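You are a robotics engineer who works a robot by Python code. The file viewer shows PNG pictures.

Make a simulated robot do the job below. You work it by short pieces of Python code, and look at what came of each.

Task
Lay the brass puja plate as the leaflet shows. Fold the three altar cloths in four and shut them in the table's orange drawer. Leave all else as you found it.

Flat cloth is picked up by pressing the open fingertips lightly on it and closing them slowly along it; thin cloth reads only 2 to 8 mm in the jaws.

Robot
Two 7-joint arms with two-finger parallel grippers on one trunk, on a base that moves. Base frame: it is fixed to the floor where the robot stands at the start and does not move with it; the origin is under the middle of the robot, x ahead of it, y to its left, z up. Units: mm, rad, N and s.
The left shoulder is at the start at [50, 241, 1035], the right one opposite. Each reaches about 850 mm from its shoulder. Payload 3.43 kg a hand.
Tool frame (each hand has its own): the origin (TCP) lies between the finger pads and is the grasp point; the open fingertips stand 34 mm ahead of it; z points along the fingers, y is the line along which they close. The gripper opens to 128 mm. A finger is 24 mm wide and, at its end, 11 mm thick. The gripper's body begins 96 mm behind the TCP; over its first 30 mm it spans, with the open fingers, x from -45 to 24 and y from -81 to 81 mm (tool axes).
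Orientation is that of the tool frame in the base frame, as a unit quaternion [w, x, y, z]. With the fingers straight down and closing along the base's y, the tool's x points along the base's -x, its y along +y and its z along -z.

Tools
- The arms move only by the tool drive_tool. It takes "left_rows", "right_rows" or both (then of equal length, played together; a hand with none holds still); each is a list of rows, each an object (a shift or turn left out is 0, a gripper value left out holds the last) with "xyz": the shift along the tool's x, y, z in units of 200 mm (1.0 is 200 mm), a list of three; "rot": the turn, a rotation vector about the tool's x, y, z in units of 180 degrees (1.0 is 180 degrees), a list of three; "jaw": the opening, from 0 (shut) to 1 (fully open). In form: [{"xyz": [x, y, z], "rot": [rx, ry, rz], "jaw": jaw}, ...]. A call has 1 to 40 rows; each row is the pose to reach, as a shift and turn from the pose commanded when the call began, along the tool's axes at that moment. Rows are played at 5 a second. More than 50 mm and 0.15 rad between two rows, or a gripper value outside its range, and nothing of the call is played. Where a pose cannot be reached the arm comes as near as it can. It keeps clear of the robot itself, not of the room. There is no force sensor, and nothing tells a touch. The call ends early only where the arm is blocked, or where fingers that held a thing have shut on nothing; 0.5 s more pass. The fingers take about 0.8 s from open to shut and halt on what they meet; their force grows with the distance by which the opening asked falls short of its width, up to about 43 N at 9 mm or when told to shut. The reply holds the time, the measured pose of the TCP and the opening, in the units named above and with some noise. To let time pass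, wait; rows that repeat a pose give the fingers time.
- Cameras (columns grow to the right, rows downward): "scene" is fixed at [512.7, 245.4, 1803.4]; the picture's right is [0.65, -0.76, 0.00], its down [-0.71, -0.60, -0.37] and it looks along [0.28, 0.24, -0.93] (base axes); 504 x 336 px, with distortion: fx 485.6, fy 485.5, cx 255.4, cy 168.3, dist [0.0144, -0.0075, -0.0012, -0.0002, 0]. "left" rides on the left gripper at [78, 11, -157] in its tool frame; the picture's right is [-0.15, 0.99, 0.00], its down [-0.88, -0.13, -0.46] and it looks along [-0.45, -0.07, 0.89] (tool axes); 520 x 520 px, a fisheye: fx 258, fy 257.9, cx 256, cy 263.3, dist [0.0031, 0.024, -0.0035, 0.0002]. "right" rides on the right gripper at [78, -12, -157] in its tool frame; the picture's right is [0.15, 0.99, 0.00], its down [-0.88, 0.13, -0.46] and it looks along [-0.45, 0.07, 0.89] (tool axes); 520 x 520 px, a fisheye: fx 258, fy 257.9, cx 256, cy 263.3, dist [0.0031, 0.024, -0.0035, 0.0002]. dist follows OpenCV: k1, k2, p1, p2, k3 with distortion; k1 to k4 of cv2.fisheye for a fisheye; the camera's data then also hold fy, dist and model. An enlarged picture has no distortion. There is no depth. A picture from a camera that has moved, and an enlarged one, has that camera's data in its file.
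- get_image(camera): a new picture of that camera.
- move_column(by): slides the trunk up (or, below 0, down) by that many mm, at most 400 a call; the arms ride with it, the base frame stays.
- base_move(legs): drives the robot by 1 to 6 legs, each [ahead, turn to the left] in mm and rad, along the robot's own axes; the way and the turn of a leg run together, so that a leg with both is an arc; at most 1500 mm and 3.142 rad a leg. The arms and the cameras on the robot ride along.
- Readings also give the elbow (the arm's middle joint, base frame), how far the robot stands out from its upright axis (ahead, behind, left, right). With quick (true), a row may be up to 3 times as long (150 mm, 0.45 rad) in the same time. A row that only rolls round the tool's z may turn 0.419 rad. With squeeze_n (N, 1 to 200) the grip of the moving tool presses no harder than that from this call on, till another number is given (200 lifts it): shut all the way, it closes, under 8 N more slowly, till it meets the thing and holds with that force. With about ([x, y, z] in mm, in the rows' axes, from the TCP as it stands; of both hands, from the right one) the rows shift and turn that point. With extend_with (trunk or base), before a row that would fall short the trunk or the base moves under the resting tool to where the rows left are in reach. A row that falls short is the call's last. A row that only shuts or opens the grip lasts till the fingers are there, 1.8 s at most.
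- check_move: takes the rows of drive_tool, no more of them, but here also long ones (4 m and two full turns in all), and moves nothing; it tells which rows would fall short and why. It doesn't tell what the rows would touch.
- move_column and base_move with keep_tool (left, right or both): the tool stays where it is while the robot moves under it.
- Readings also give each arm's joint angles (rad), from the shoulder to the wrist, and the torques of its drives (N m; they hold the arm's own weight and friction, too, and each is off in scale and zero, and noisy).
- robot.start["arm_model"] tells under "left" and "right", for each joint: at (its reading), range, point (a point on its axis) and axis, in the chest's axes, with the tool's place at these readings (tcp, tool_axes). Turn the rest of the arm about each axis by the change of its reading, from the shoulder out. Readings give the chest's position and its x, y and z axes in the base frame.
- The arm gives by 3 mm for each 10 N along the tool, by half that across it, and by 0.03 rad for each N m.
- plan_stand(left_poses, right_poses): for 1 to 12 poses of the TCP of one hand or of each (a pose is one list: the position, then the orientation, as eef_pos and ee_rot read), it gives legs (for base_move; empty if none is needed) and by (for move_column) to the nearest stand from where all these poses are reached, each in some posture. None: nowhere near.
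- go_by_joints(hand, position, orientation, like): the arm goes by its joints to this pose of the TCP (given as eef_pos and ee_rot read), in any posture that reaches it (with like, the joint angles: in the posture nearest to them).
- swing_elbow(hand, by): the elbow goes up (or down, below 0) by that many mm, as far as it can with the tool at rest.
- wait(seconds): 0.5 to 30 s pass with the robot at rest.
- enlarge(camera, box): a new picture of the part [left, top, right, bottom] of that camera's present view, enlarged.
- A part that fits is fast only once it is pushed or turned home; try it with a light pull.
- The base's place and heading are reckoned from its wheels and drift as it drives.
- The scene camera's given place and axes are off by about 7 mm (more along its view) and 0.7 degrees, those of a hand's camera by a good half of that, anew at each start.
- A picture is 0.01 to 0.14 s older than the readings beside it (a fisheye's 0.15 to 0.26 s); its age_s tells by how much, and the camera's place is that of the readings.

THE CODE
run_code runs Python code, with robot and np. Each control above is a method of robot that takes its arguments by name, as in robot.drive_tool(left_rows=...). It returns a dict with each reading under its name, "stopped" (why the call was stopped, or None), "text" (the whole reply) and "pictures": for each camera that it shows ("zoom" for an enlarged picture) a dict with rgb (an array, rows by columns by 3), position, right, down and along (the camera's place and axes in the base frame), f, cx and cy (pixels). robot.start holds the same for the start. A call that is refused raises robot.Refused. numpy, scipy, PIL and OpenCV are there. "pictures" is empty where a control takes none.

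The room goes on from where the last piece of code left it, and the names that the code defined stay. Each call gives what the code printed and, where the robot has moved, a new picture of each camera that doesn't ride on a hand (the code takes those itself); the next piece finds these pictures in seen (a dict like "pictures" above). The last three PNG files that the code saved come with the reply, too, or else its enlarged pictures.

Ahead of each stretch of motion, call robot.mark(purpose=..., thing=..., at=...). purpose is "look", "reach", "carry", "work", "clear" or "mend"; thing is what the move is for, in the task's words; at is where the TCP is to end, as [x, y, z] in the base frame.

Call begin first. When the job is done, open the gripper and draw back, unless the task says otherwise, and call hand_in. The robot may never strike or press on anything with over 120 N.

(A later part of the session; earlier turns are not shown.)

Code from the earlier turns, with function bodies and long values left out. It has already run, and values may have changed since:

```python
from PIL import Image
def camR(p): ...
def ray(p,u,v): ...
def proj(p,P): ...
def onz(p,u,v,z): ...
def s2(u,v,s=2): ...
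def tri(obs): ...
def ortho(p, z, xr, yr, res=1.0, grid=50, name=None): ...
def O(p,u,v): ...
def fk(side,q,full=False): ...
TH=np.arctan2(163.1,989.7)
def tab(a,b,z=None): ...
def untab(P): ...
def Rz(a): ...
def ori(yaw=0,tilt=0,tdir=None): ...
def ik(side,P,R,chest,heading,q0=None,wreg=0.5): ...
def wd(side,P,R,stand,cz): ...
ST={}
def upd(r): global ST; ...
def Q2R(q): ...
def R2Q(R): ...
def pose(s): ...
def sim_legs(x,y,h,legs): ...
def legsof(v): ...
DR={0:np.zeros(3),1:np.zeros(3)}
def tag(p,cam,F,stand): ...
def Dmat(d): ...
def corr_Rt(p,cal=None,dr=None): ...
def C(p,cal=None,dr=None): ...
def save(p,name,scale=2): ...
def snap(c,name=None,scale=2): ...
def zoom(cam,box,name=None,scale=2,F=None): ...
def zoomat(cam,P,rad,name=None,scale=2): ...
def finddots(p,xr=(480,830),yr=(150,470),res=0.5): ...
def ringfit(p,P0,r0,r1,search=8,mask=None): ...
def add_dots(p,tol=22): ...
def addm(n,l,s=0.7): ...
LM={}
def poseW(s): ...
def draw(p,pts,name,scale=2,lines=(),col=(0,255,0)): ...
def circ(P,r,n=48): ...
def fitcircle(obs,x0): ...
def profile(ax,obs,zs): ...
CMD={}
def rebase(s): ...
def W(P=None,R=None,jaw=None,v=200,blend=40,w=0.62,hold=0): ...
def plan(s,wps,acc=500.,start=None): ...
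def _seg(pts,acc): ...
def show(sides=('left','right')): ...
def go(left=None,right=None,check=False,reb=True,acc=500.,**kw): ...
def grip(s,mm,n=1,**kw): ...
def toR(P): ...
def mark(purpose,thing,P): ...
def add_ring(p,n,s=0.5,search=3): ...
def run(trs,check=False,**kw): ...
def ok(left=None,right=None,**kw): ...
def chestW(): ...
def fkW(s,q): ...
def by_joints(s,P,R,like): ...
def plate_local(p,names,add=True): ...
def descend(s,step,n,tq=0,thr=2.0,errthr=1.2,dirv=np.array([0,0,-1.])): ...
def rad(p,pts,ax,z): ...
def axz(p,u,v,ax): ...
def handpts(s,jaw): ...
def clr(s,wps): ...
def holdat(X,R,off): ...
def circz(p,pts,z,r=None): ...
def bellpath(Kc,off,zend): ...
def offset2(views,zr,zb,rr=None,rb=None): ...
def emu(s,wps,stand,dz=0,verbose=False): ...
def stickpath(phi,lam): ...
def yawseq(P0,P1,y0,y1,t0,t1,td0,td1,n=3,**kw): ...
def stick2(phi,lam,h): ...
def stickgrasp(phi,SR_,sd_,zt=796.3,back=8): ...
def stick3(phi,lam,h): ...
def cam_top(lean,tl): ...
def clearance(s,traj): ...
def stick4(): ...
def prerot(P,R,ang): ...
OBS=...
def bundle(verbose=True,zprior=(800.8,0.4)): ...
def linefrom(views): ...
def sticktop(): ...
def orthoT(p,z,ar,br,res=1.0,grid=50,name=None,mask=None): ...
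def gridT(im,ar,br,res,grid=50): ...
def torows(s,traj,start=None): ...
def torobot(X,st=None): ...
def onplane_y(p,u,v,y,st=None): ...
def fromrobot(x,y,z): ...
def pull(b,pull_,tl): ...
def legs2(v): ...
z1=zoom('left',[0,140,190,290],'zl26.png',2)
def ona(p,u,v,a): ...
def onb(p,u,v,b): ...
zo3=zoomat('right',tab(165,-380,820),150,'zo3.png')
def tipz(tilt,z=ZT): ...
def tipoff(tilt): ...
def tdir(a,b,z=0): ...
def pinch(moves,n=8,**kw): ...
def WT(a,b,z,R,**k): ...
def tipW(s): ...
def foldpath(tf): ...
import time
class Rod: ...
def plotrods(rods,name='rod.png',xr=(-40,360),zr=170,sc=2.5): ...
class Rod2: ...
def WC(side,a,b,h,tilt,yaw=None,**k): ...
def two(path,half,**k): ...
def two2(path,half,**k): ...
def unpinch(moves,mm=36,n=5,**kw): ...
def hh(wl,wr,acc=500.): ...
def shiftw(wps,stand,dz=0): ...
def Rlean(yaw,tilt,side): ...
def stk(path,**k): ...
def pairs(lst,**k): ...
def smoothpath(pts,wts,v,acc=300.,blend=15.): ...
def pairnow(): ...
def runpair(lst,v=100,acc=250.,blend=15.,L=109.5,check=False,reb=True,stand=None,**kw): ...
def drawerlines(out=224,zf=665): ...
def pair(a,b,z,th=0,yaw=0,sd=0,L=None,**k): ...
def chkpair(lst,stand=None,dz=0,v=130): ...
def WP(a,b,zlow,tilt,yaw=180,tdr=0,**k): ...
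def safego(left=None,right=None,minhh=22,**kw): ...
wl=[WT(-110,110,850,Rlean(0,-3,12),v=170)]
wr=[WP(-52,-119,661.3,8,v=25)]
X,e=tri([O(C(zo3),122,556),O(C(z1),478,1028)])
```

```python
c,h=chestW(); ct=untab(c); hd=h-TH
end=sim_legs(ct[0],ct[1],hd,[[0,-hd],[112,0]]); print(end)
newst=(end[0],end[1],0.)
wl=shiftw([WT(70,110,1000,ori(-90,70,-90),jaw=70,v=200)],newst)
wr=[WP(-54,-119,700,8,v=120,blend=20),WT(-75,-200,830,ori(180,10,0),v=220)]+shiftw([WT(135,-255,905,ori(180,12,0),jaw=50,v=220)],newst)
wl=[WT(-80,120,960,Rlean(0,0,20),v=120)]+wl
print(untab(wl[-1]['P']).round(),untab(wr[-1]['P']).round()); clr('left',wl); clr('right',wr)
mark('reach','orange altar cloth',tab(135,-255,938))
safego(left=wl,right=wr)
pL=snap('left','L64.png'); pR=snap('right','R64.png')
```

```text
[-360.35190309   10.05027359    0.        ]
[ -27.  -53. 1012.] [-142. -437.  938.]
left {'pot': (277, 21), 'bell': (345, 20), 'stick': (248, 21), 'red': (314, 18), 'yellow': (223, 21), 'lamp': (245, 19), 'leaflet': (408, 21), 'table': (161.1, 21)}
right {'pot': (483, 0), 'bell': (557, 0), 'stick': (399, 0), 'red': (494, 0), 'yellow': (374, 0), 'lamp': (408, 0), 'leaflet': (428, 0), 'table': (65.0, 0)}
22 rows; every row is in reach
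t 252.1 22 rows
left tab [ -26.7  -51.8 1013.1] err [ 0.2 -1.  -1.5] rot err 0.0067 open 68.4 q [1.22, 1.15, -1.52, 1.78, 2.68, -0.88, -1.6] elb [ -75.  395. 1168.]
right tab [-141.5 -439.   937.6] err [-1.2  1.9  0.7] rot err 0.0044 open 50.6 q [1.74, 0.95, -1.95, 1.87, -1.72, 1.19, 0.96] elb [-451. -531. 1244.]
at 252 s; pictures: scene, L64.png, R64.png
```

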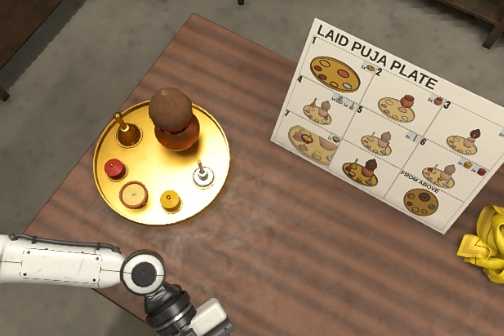

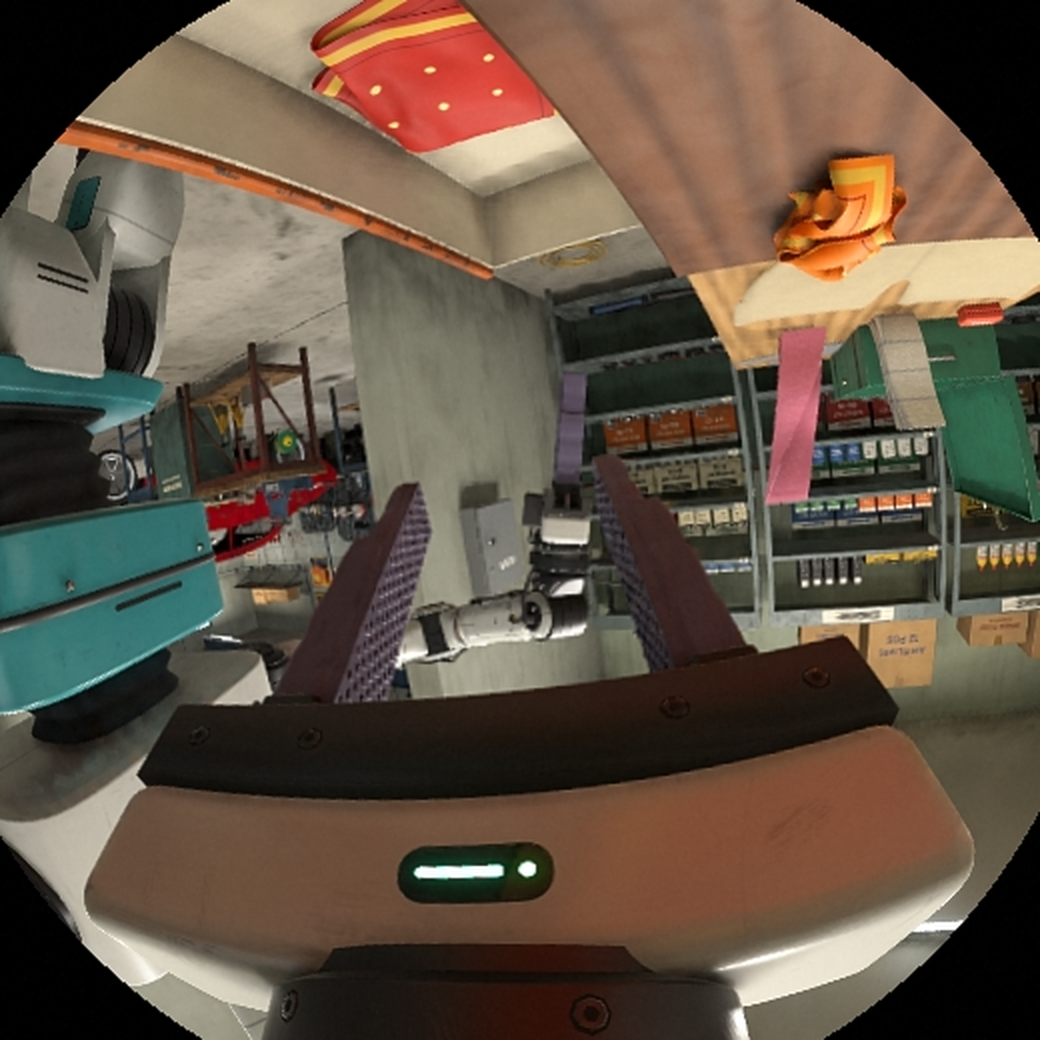

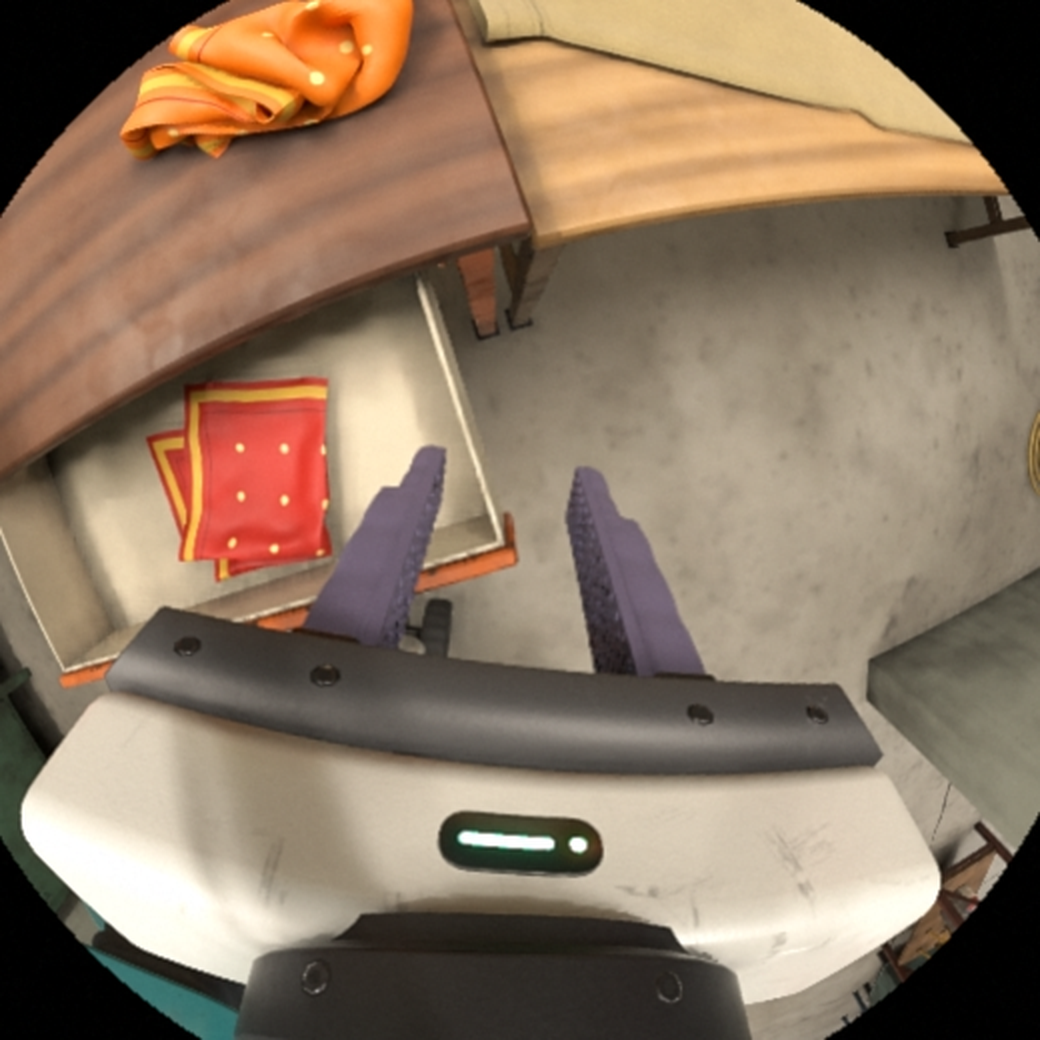

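```python
zo5=zoomat('left',tab(170,-300,820),70,'zo5.png')
r=upd(robot.base_move(legs=[[0,float(-hd)-0.003],[112,0]])); print(r['stopped'],ST['robot x, y, heading'],ST['t'])
STAND=7; DR[7]=DR[6].copy(); rebase('left'); rebase('right'); show()
c,h=chestW(); print(untab(c),np.degrees(h-TH))
zo6=zoomat('left',tab(170,-300,820),70,'zo6.png'); zo7=zoomat('right',tab(170,-300,820),70,'zo7.png')
```

```text
None [106.1, 236.5, 0.169] 258.5
left tab [  71.6  147.5 1013.1] err [0. 0. 0.] rot err 0.0 open 68.4 q [1.22, 1.15, -1.52, 1.79, 2.68, -0.87, -1.6] elb [-166.  526. 1168.]
right tab [ 135.6 -250.1  937.1] err [0. 0. 0.] rot err 0.0 open 50.6 q [1.74, 0.95, -1.95, 1.87, -1.72, 1.19, 0.96] elb [-102. -471. 1243.]
[-356.43478793   10.57220565 1217.3       ] 0.6166547162876125
at 258 s; pictures: scene, zo5.png, zo6.png, zo7.png
```

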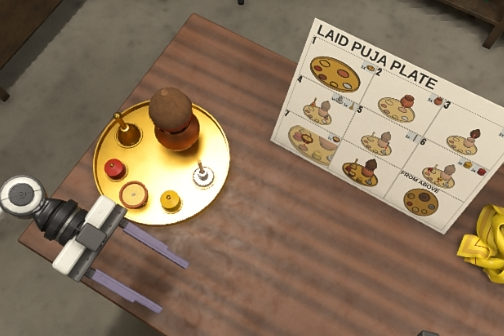

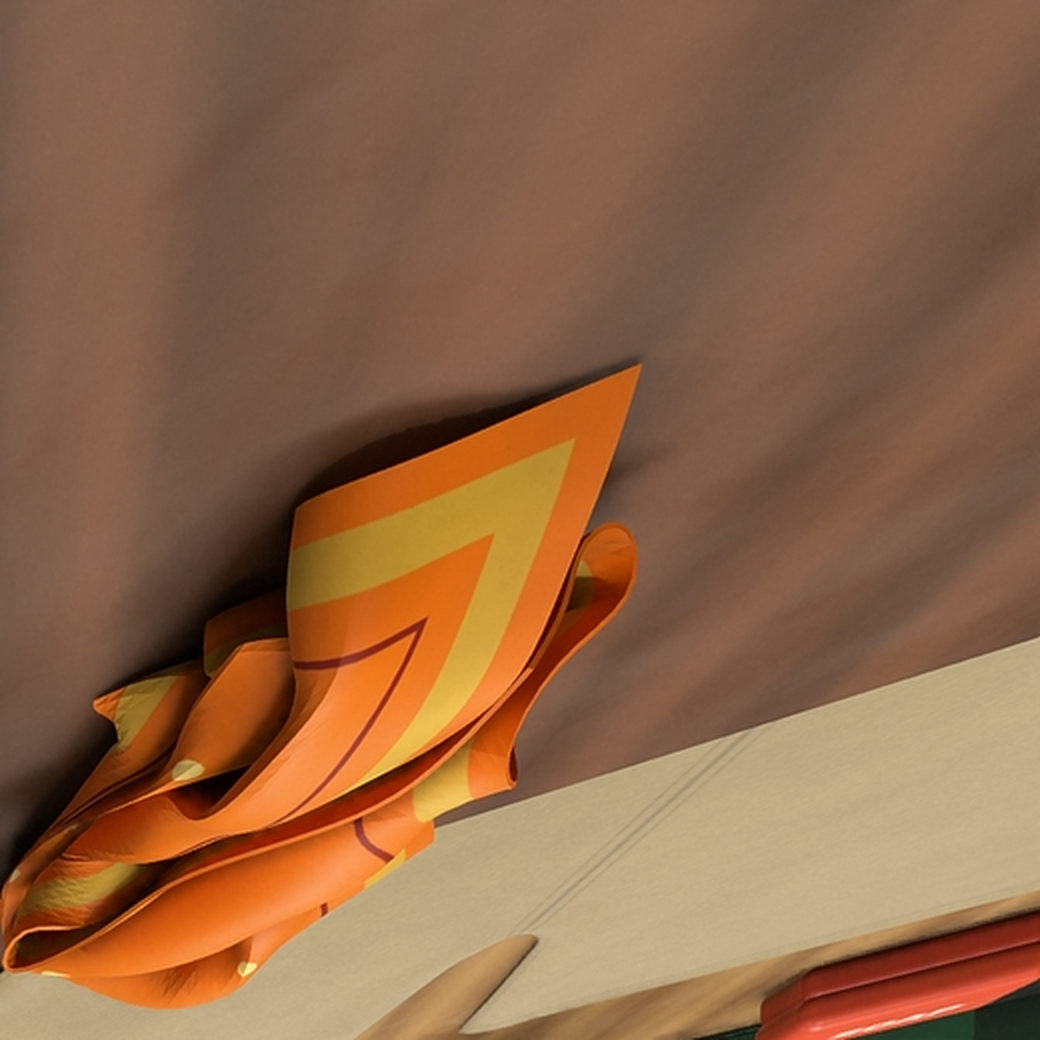

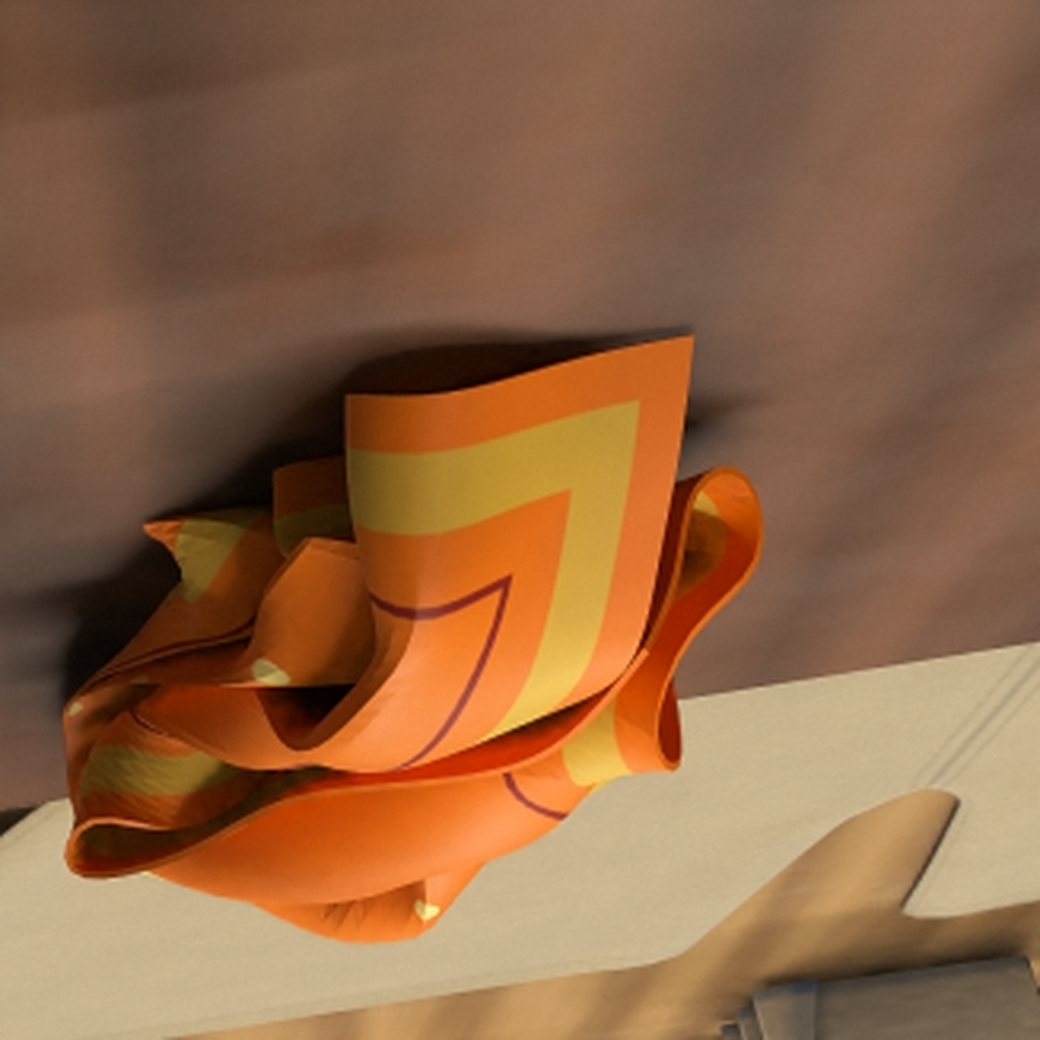

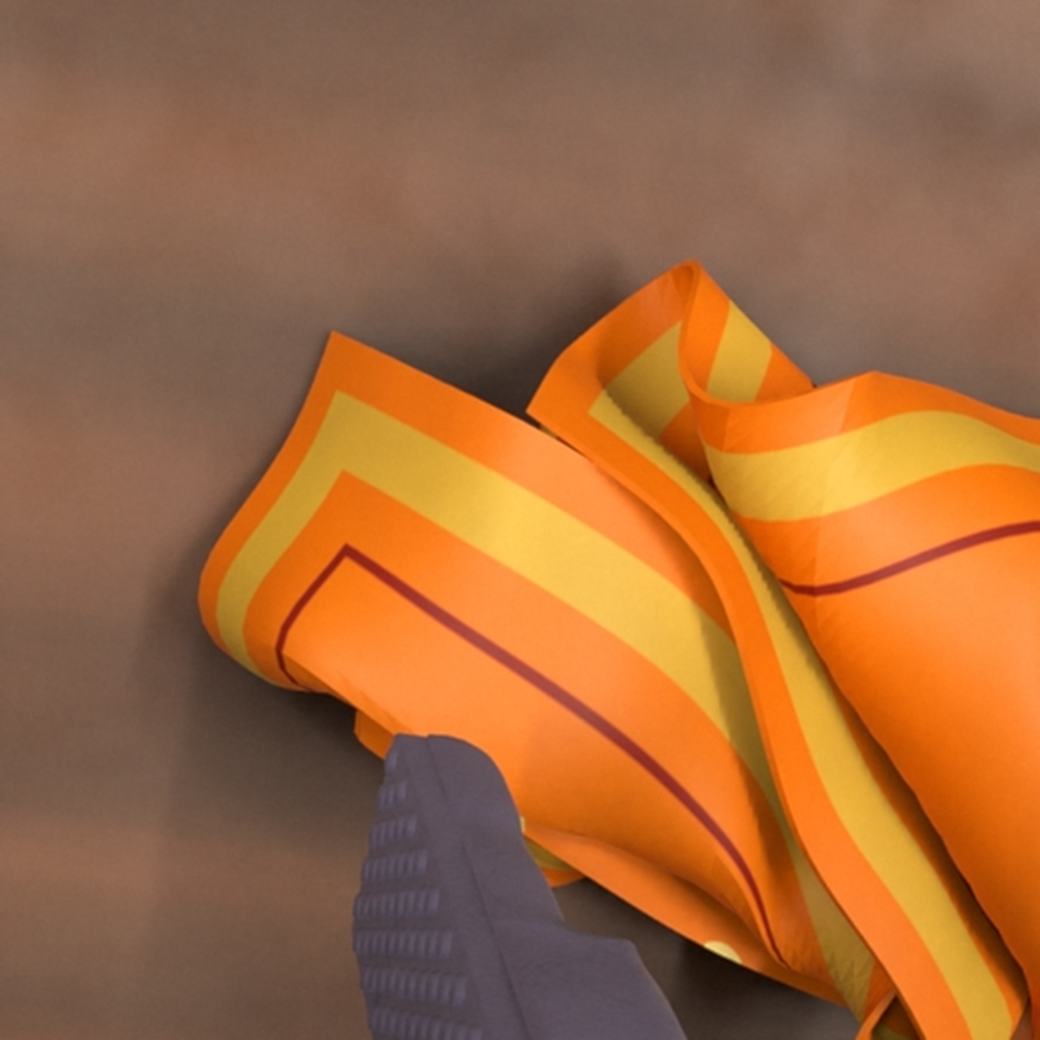

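```python
addm('o_tip',[(zo3,101,495),(zo5,641,364),(zo6,693,335),(zo7,333,331)])
addm('o_b1',[(zo3,106,513),(zo5,575,438),(zo6,639,401),(zo7,338,391)])
addm('o_b2',[(zo5,492,533),(zo6,570,490),(zo7,343,470)])
addm('o_line',[(zo3,122,556),(zo5,423,621),(zo6,510,577),(zo7,346,546)])
pR=snap('right'); pL=snap('left')
pts=[LM[k] for k in ('ctip','bknob','yknob','redknob','wick','tc_l','tc_r','footL','o_tip') if k in LM]
draw(pR,pts,'R65.png',lines=drawerlines()); 
zc2=zoomat('right',LM['ctip'],60); draw(zc2,pts,'zc65.png')
for k in ('o_tip','o_b1','o_b2','o_line'):
    X,e=tri([(C(o[1]),*o[2]) for o in OBS if o[0]==k]); print(k,untab(X).round(1),e)
X,e=tri([O(C(zo7),527,411),O(C(zo3),185,494),O(C(zo6),643,652)]); print('c2',untab(X).round(1),e)
print({k:untab(LM[k]).round().tolist() for k in ('tc_l','tc_r','footL')})
```

```text
Traceback (most recent call last):
  File "code162", line 8, in <module>
    zc2=zoomat('right',LM['ctip'],60); draw(zc2,pts,'zc65.png')
  File "code17", line 38, in zoomat
    return zoom(cam,box,name,scale,F)
  File "code17", line 31, in zoom
    z=robot.enlarge(camera=cam, box=[int(round(b)) for b in box])['pictures']['zoom']; tag(z,cam,F,STAND)
      ~~~~~~~~~~~~~^^^^^^^^^^^^^^^^^^^^^^^^^^^^^^^^^^^^^^^^^^^^^^
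Refused: -106 is not a number from 0 to 520
at 258 s; pictures: R65.png
```

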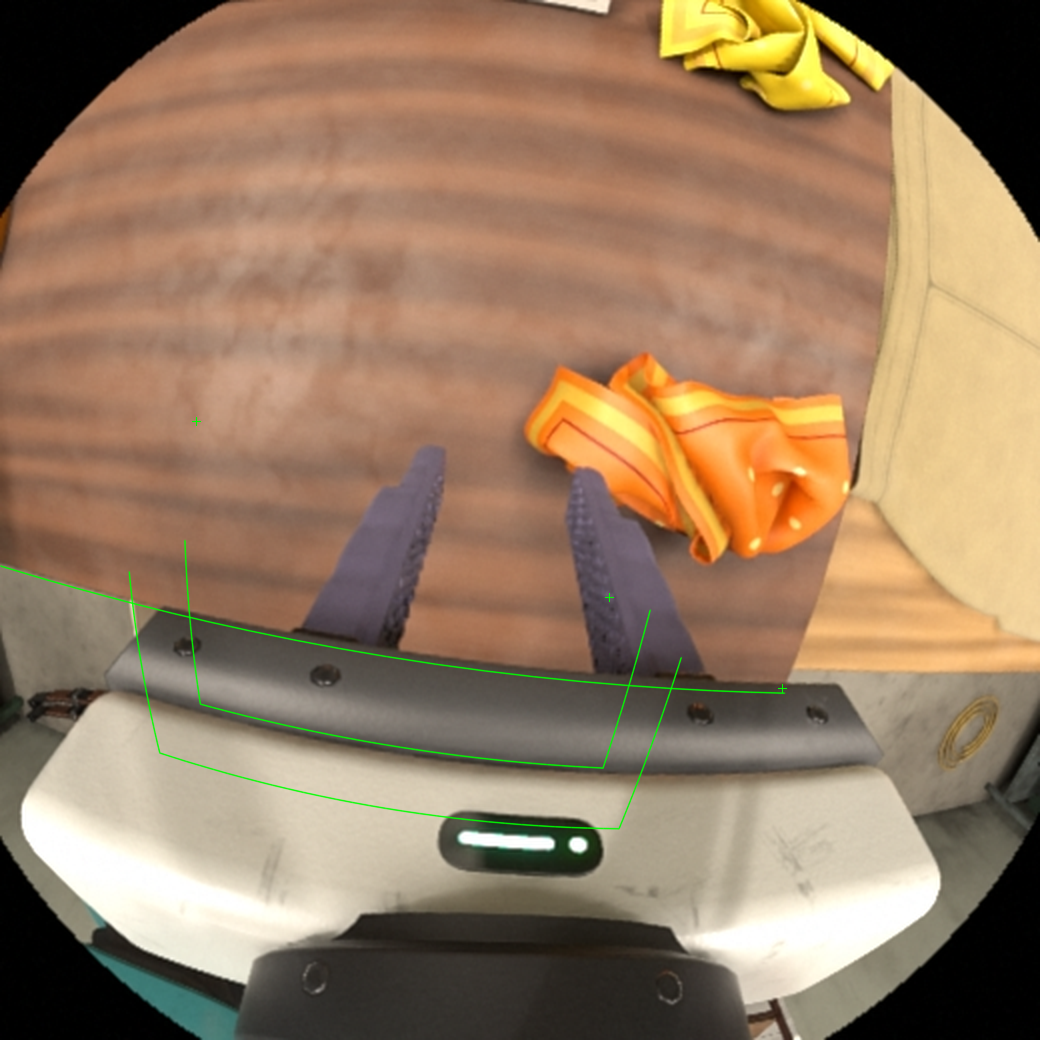

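```python
for k in ('o_tip','o_b1','o_b2','o_line'):
    X,e=tri([(C(o_[1]),*o_[2]) for o_ in OBS if o_[0]==k]); X2,e2=tri([(C(o_[1]),*o_[2]) for o_ in OBS if o_[0]==k and (o_[1] is zo6 or o_[1] is zo7)]); print(k,untab(X).round(1),e,untab(X2).round(1),e2)
X,e=tri([O(C(zo7),527,411),O(C(zo3),185,494),O(C(zo6),643,652)]); print('c2',untab(X).round(1),e)
X,e=tri([O(C(zo7),693,262),O(C(zo3),226,465)]); print('c2 loop',untab(X).round(1),e)
X,e=tri([O(C(zo7),555,358),O(C(zo3),192,486)]); print('c2 e',untab(X).round(1),e)
X,e=tri([O(C(zo7),200,600),O(C(zo6),385,397)]); print('edge bend',untab(X).round(1),e)
zo8=zoomat('right',tab(195,-315,835),35,'zo8.png'); zo9=zoomat('left',tab(195,-315,835),35,'zo9.png')
```

```text
o_tip [ 198.9 -274.9  800.1] [0.5, 0.9, 1.3, 0.9] [ 198.7 -274.8  800.9] [1.0, 1.0]
o_b1 [ 190.  -276.1  807.4] [0.1, 0.9, 1.2, 1.0] [ 190.1 -276.3  808.3] [0.9, 0.9]
o_b2 [ 178.8 -277.8  817.7] [0.9, 1.2, 1.1] [ 179.  -277.7  818.6] [1.0, 1.0]
o_line [ 168.6 -278.5  828.3] [0.4, 0.7, 1.1, 1.2] [ 168.9 -278.7  829. ] [1.0, 1.0]
c2 [ 191.7 -297.1  838.5] [1.1, 3.3, 2.7]
c2 loop [ 215.6 -321.8  817.8] [0.2, 0.2]
c2 e [ 199.3 -301.   833.7] [0.6, 0.6]
edge bend [ 154.3 -261.5  806.2] [3.3, 3.3]
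at 258 s; pictures: zo8.png, zo9.png
```

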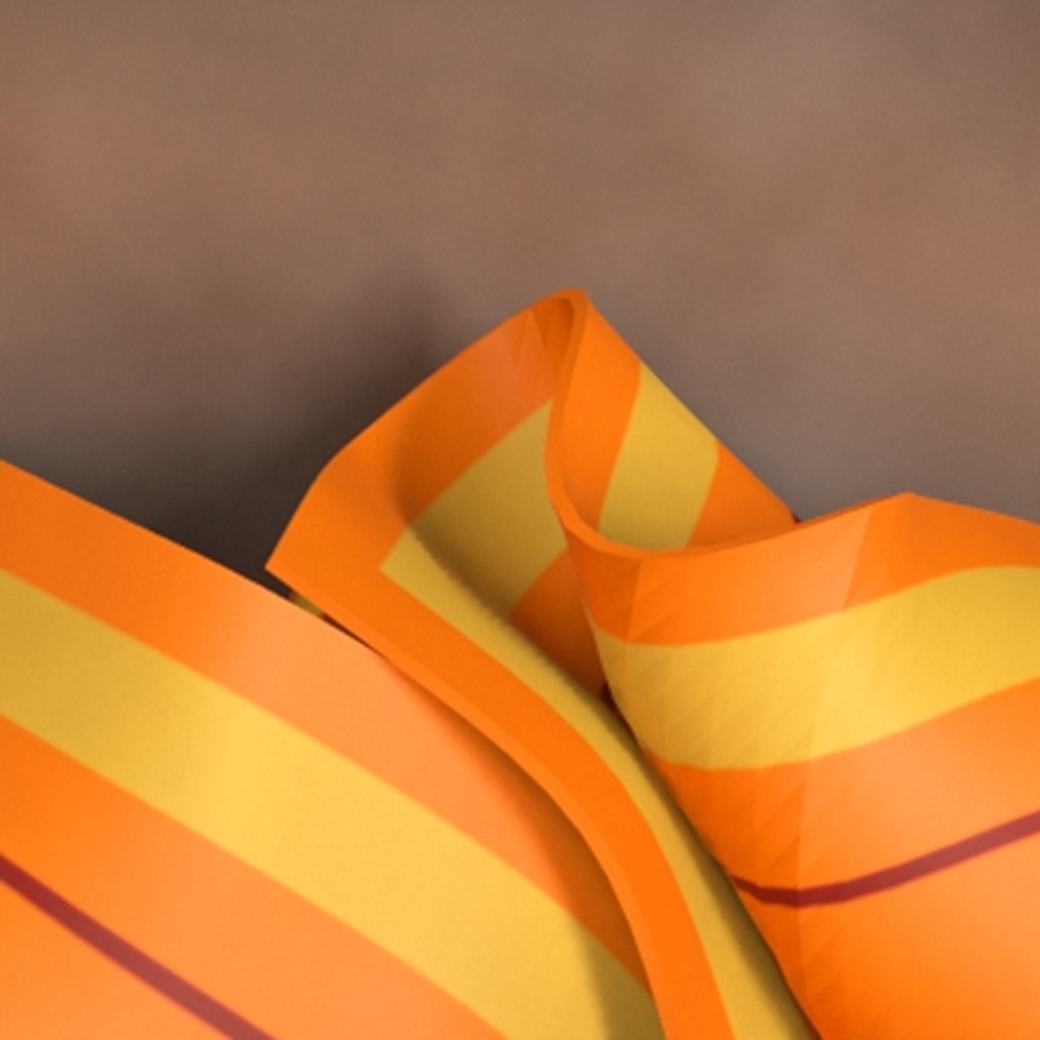

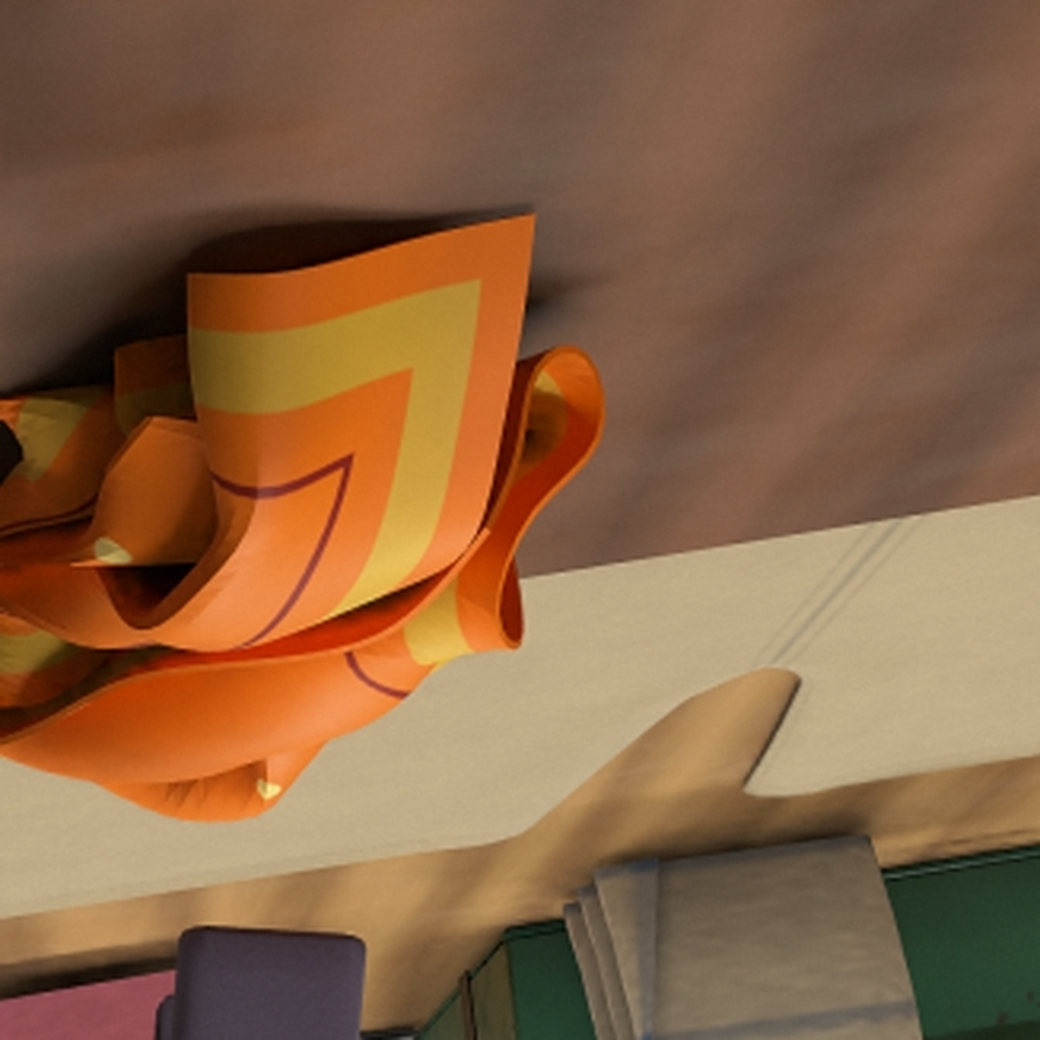

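```python
Ro=ori(158,0,0)
wr=[WT(179,-267,862,Ro,jaw=52,v=130,blend=15),WT(180.5,-267.5,800.3,Ro,v=45)]
mark('reach','orange altar cloth',wr[-1]['P'])
safego(right=wr); print(tipW('right'))
zr=zoomat('right',tab(180,-280,810),60,'zr66.png'); zl=zoomat('left',tab(180,-280,820),70,'zl66.png')
```

```text
11 rows; every row is in reach
t 260.9 11 rows
right tab [ 180.3 -266.9  839.1] err [ 0.3 -0.6 -4.8] rot err 0.0075 open 50.6 q [1.5, 0.7, -1.93, 1.32, -1.53, 1.17, 1.02] elb [ -49. -415. 1192.]
[ 180.36447852 -267.09456608  805.10088483]
at 261 s; pictures: scene, zr66.png, zl66.png
```

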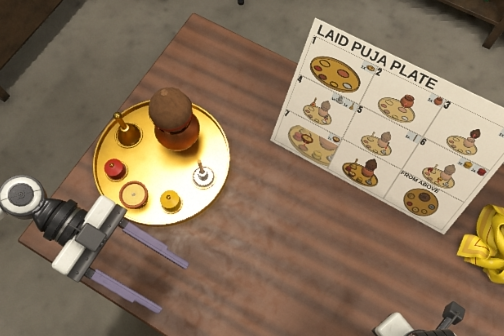

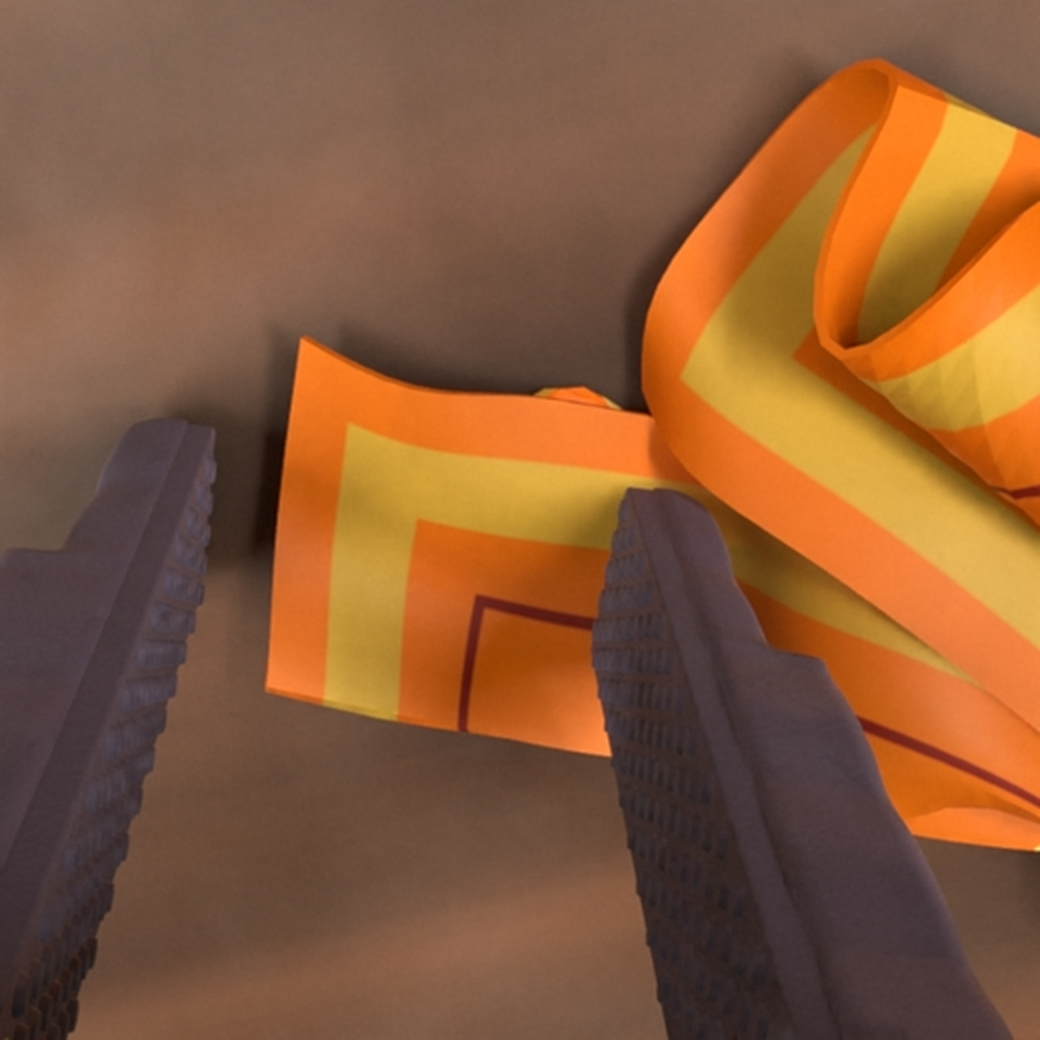

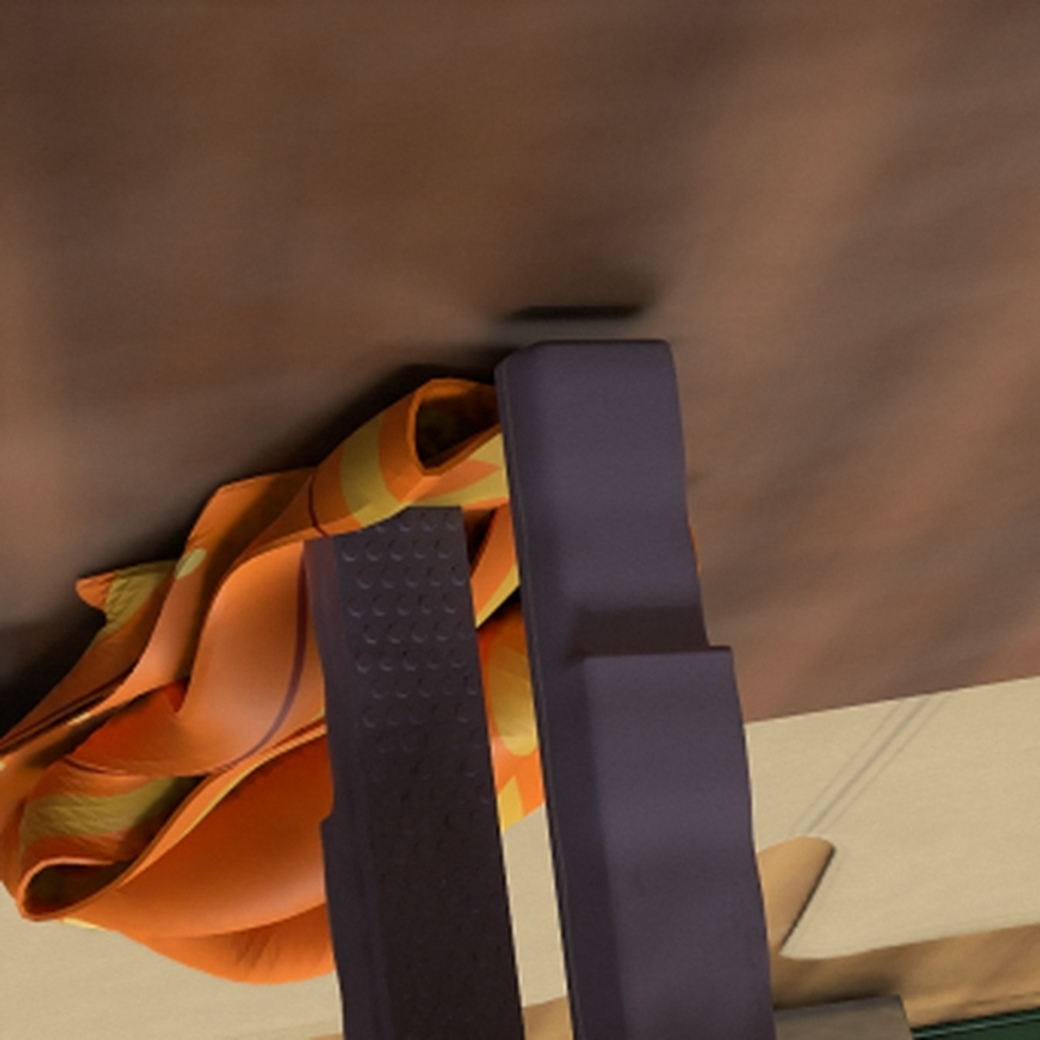

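```python
mark('work','orange altar cloth',CMD['right'][0])
pinch({'right':tdir(-7.5,-18.5,3.5)},n=7)
zr=zoomat('right',tab(175,-285,810),60,'zr67.png'); zl=zoomat('left',tab(175,-285,820),70,'zl67.png')
```

```text
t 263.4 8 rows
right tab [ 173.5 -284.1  840.6] err [-0.2 -1.9 -2.8] rot err 0.0049 open 2.6 q [1.5, 0.76, -1.92, 1.35, -1.53, 1.16, 0.99] elb [ -60. -429. 1193.]
at 263 s; pictures: scene, zr67.png, zl67.png
```

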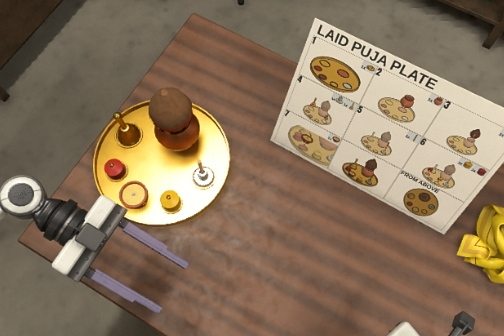

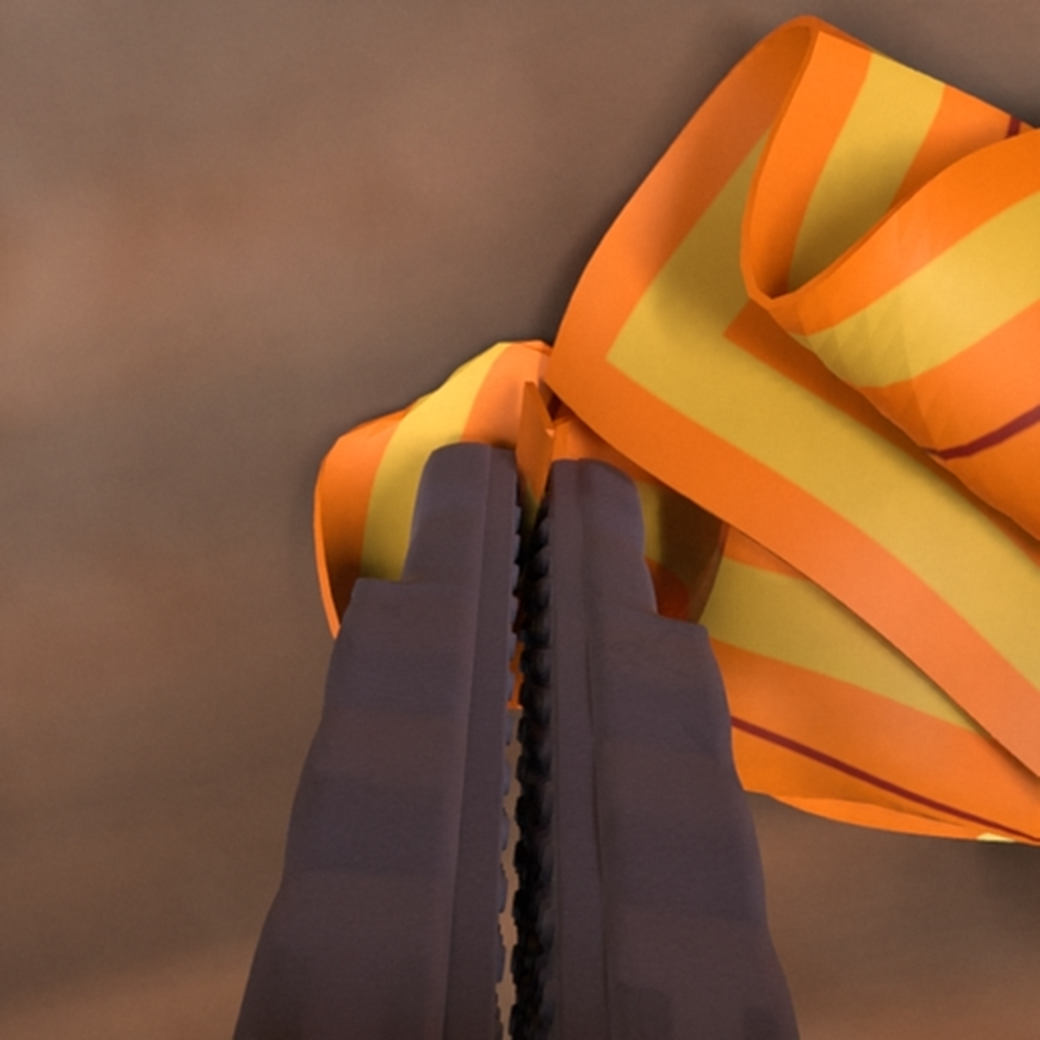

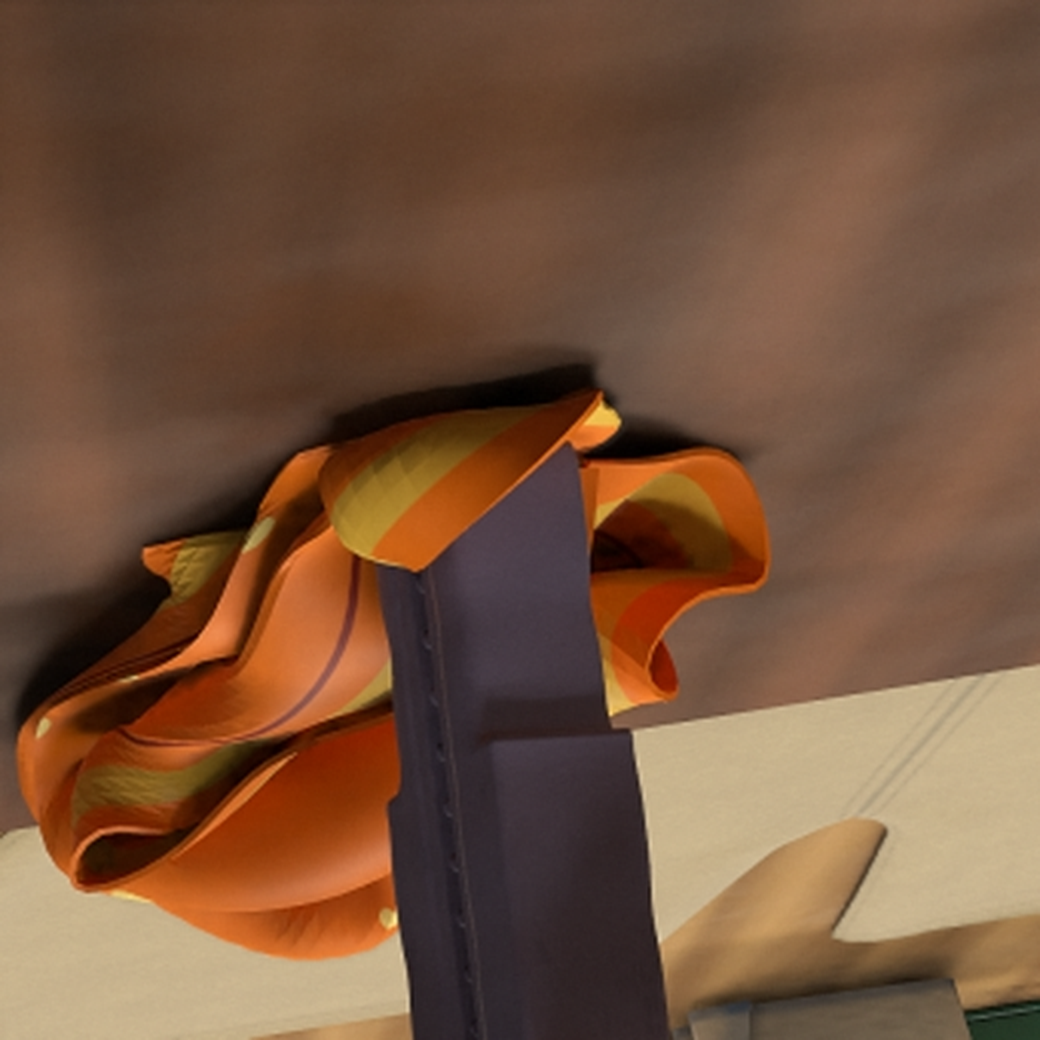

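```python
wr=[WT(178,-262,835,ori(158,3,-22),v=80,blend=20),WT(165,-215,980,ori(160,22,-20),v=160),WT(140,-170,1275,ori(165,50,-15),v=170)]
mark('carry','orange altar cloth',wr[-1]['P'])
safego(right=wr,acc=300); time.sleep(2)
pL=snap('left','L68.png'); pR=snap('right','R68.png')
```

```text
17 rows; every row is in reach
t 267.2 17 rows
right tab [ 114.7 -163.8 1294.5] err [0.  0.6 2.4] rot err 0.0055 open 2.6 q [2.38, 0.68, -1.64, 2.04, -1.69, 1.71, 1.54] elb [-120. -409. 1401.]
at 270 s; pictures: scene, L68.png, R68.png
```

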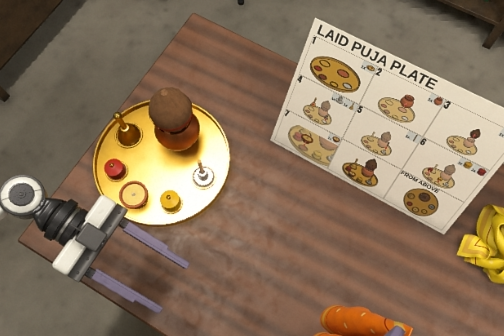

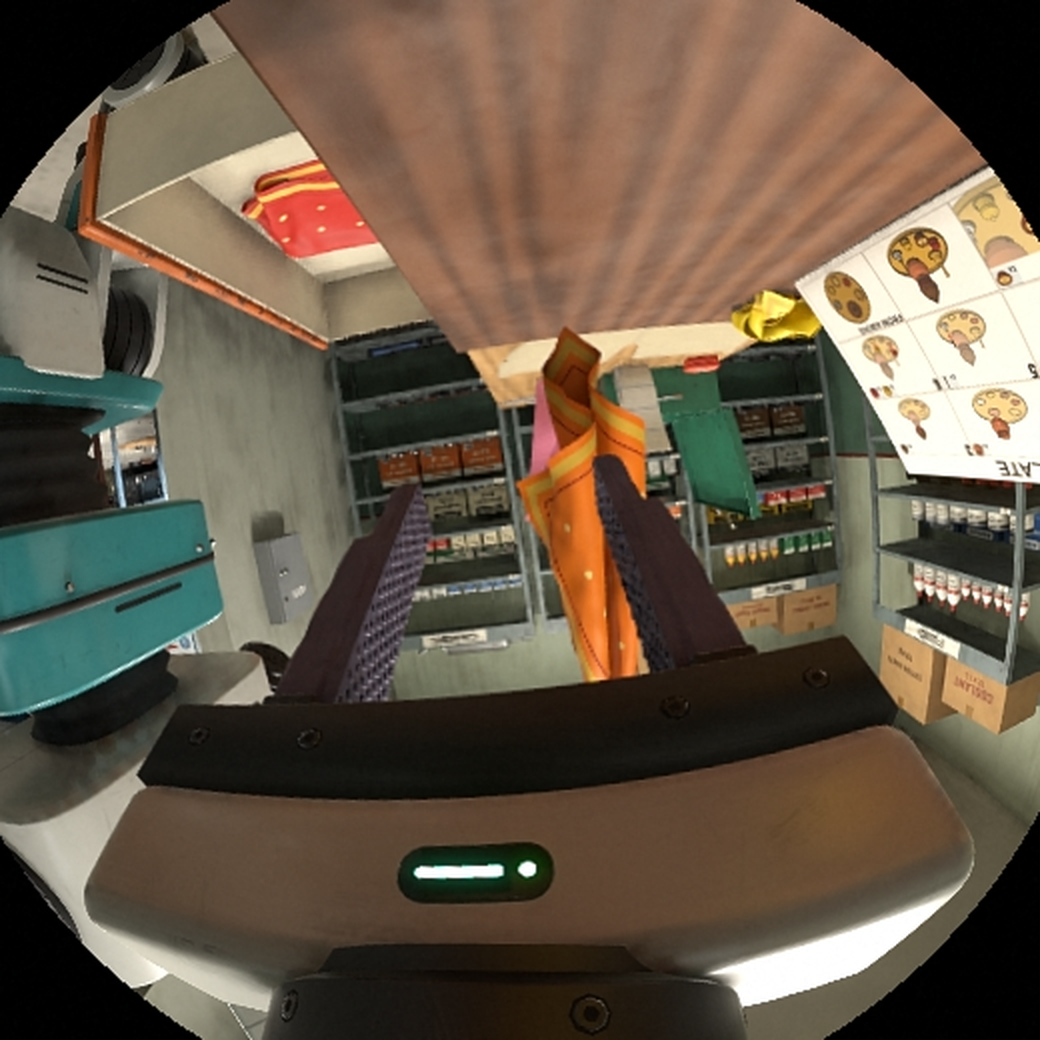

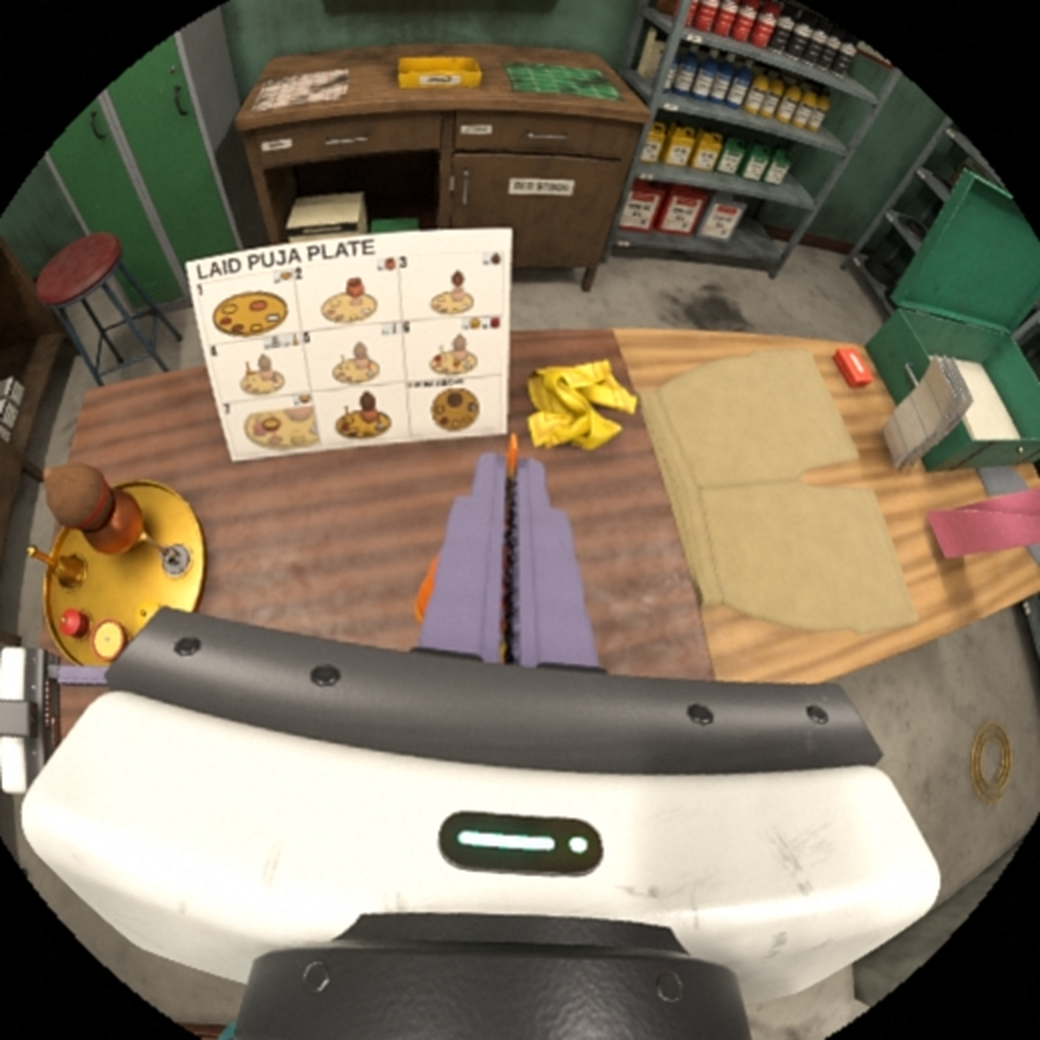

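```python
time.sleep(2)
zl=zoom('left',[200,150,390,345],'zl69.png'); zs=zoom('scene',[290,256,430,336],'zs69.png')
im=np.array(Image.open('zl69.png'))[::-1,::-1]; Image.fromarray(im).save('zl69r.png')
print(untab(C(zl)['position']))
```

```text
[ 82.19372577 324.44385371 988.47356105]
at 276 s; pictures: zl69.png, zs69.png, zl69r.png
```

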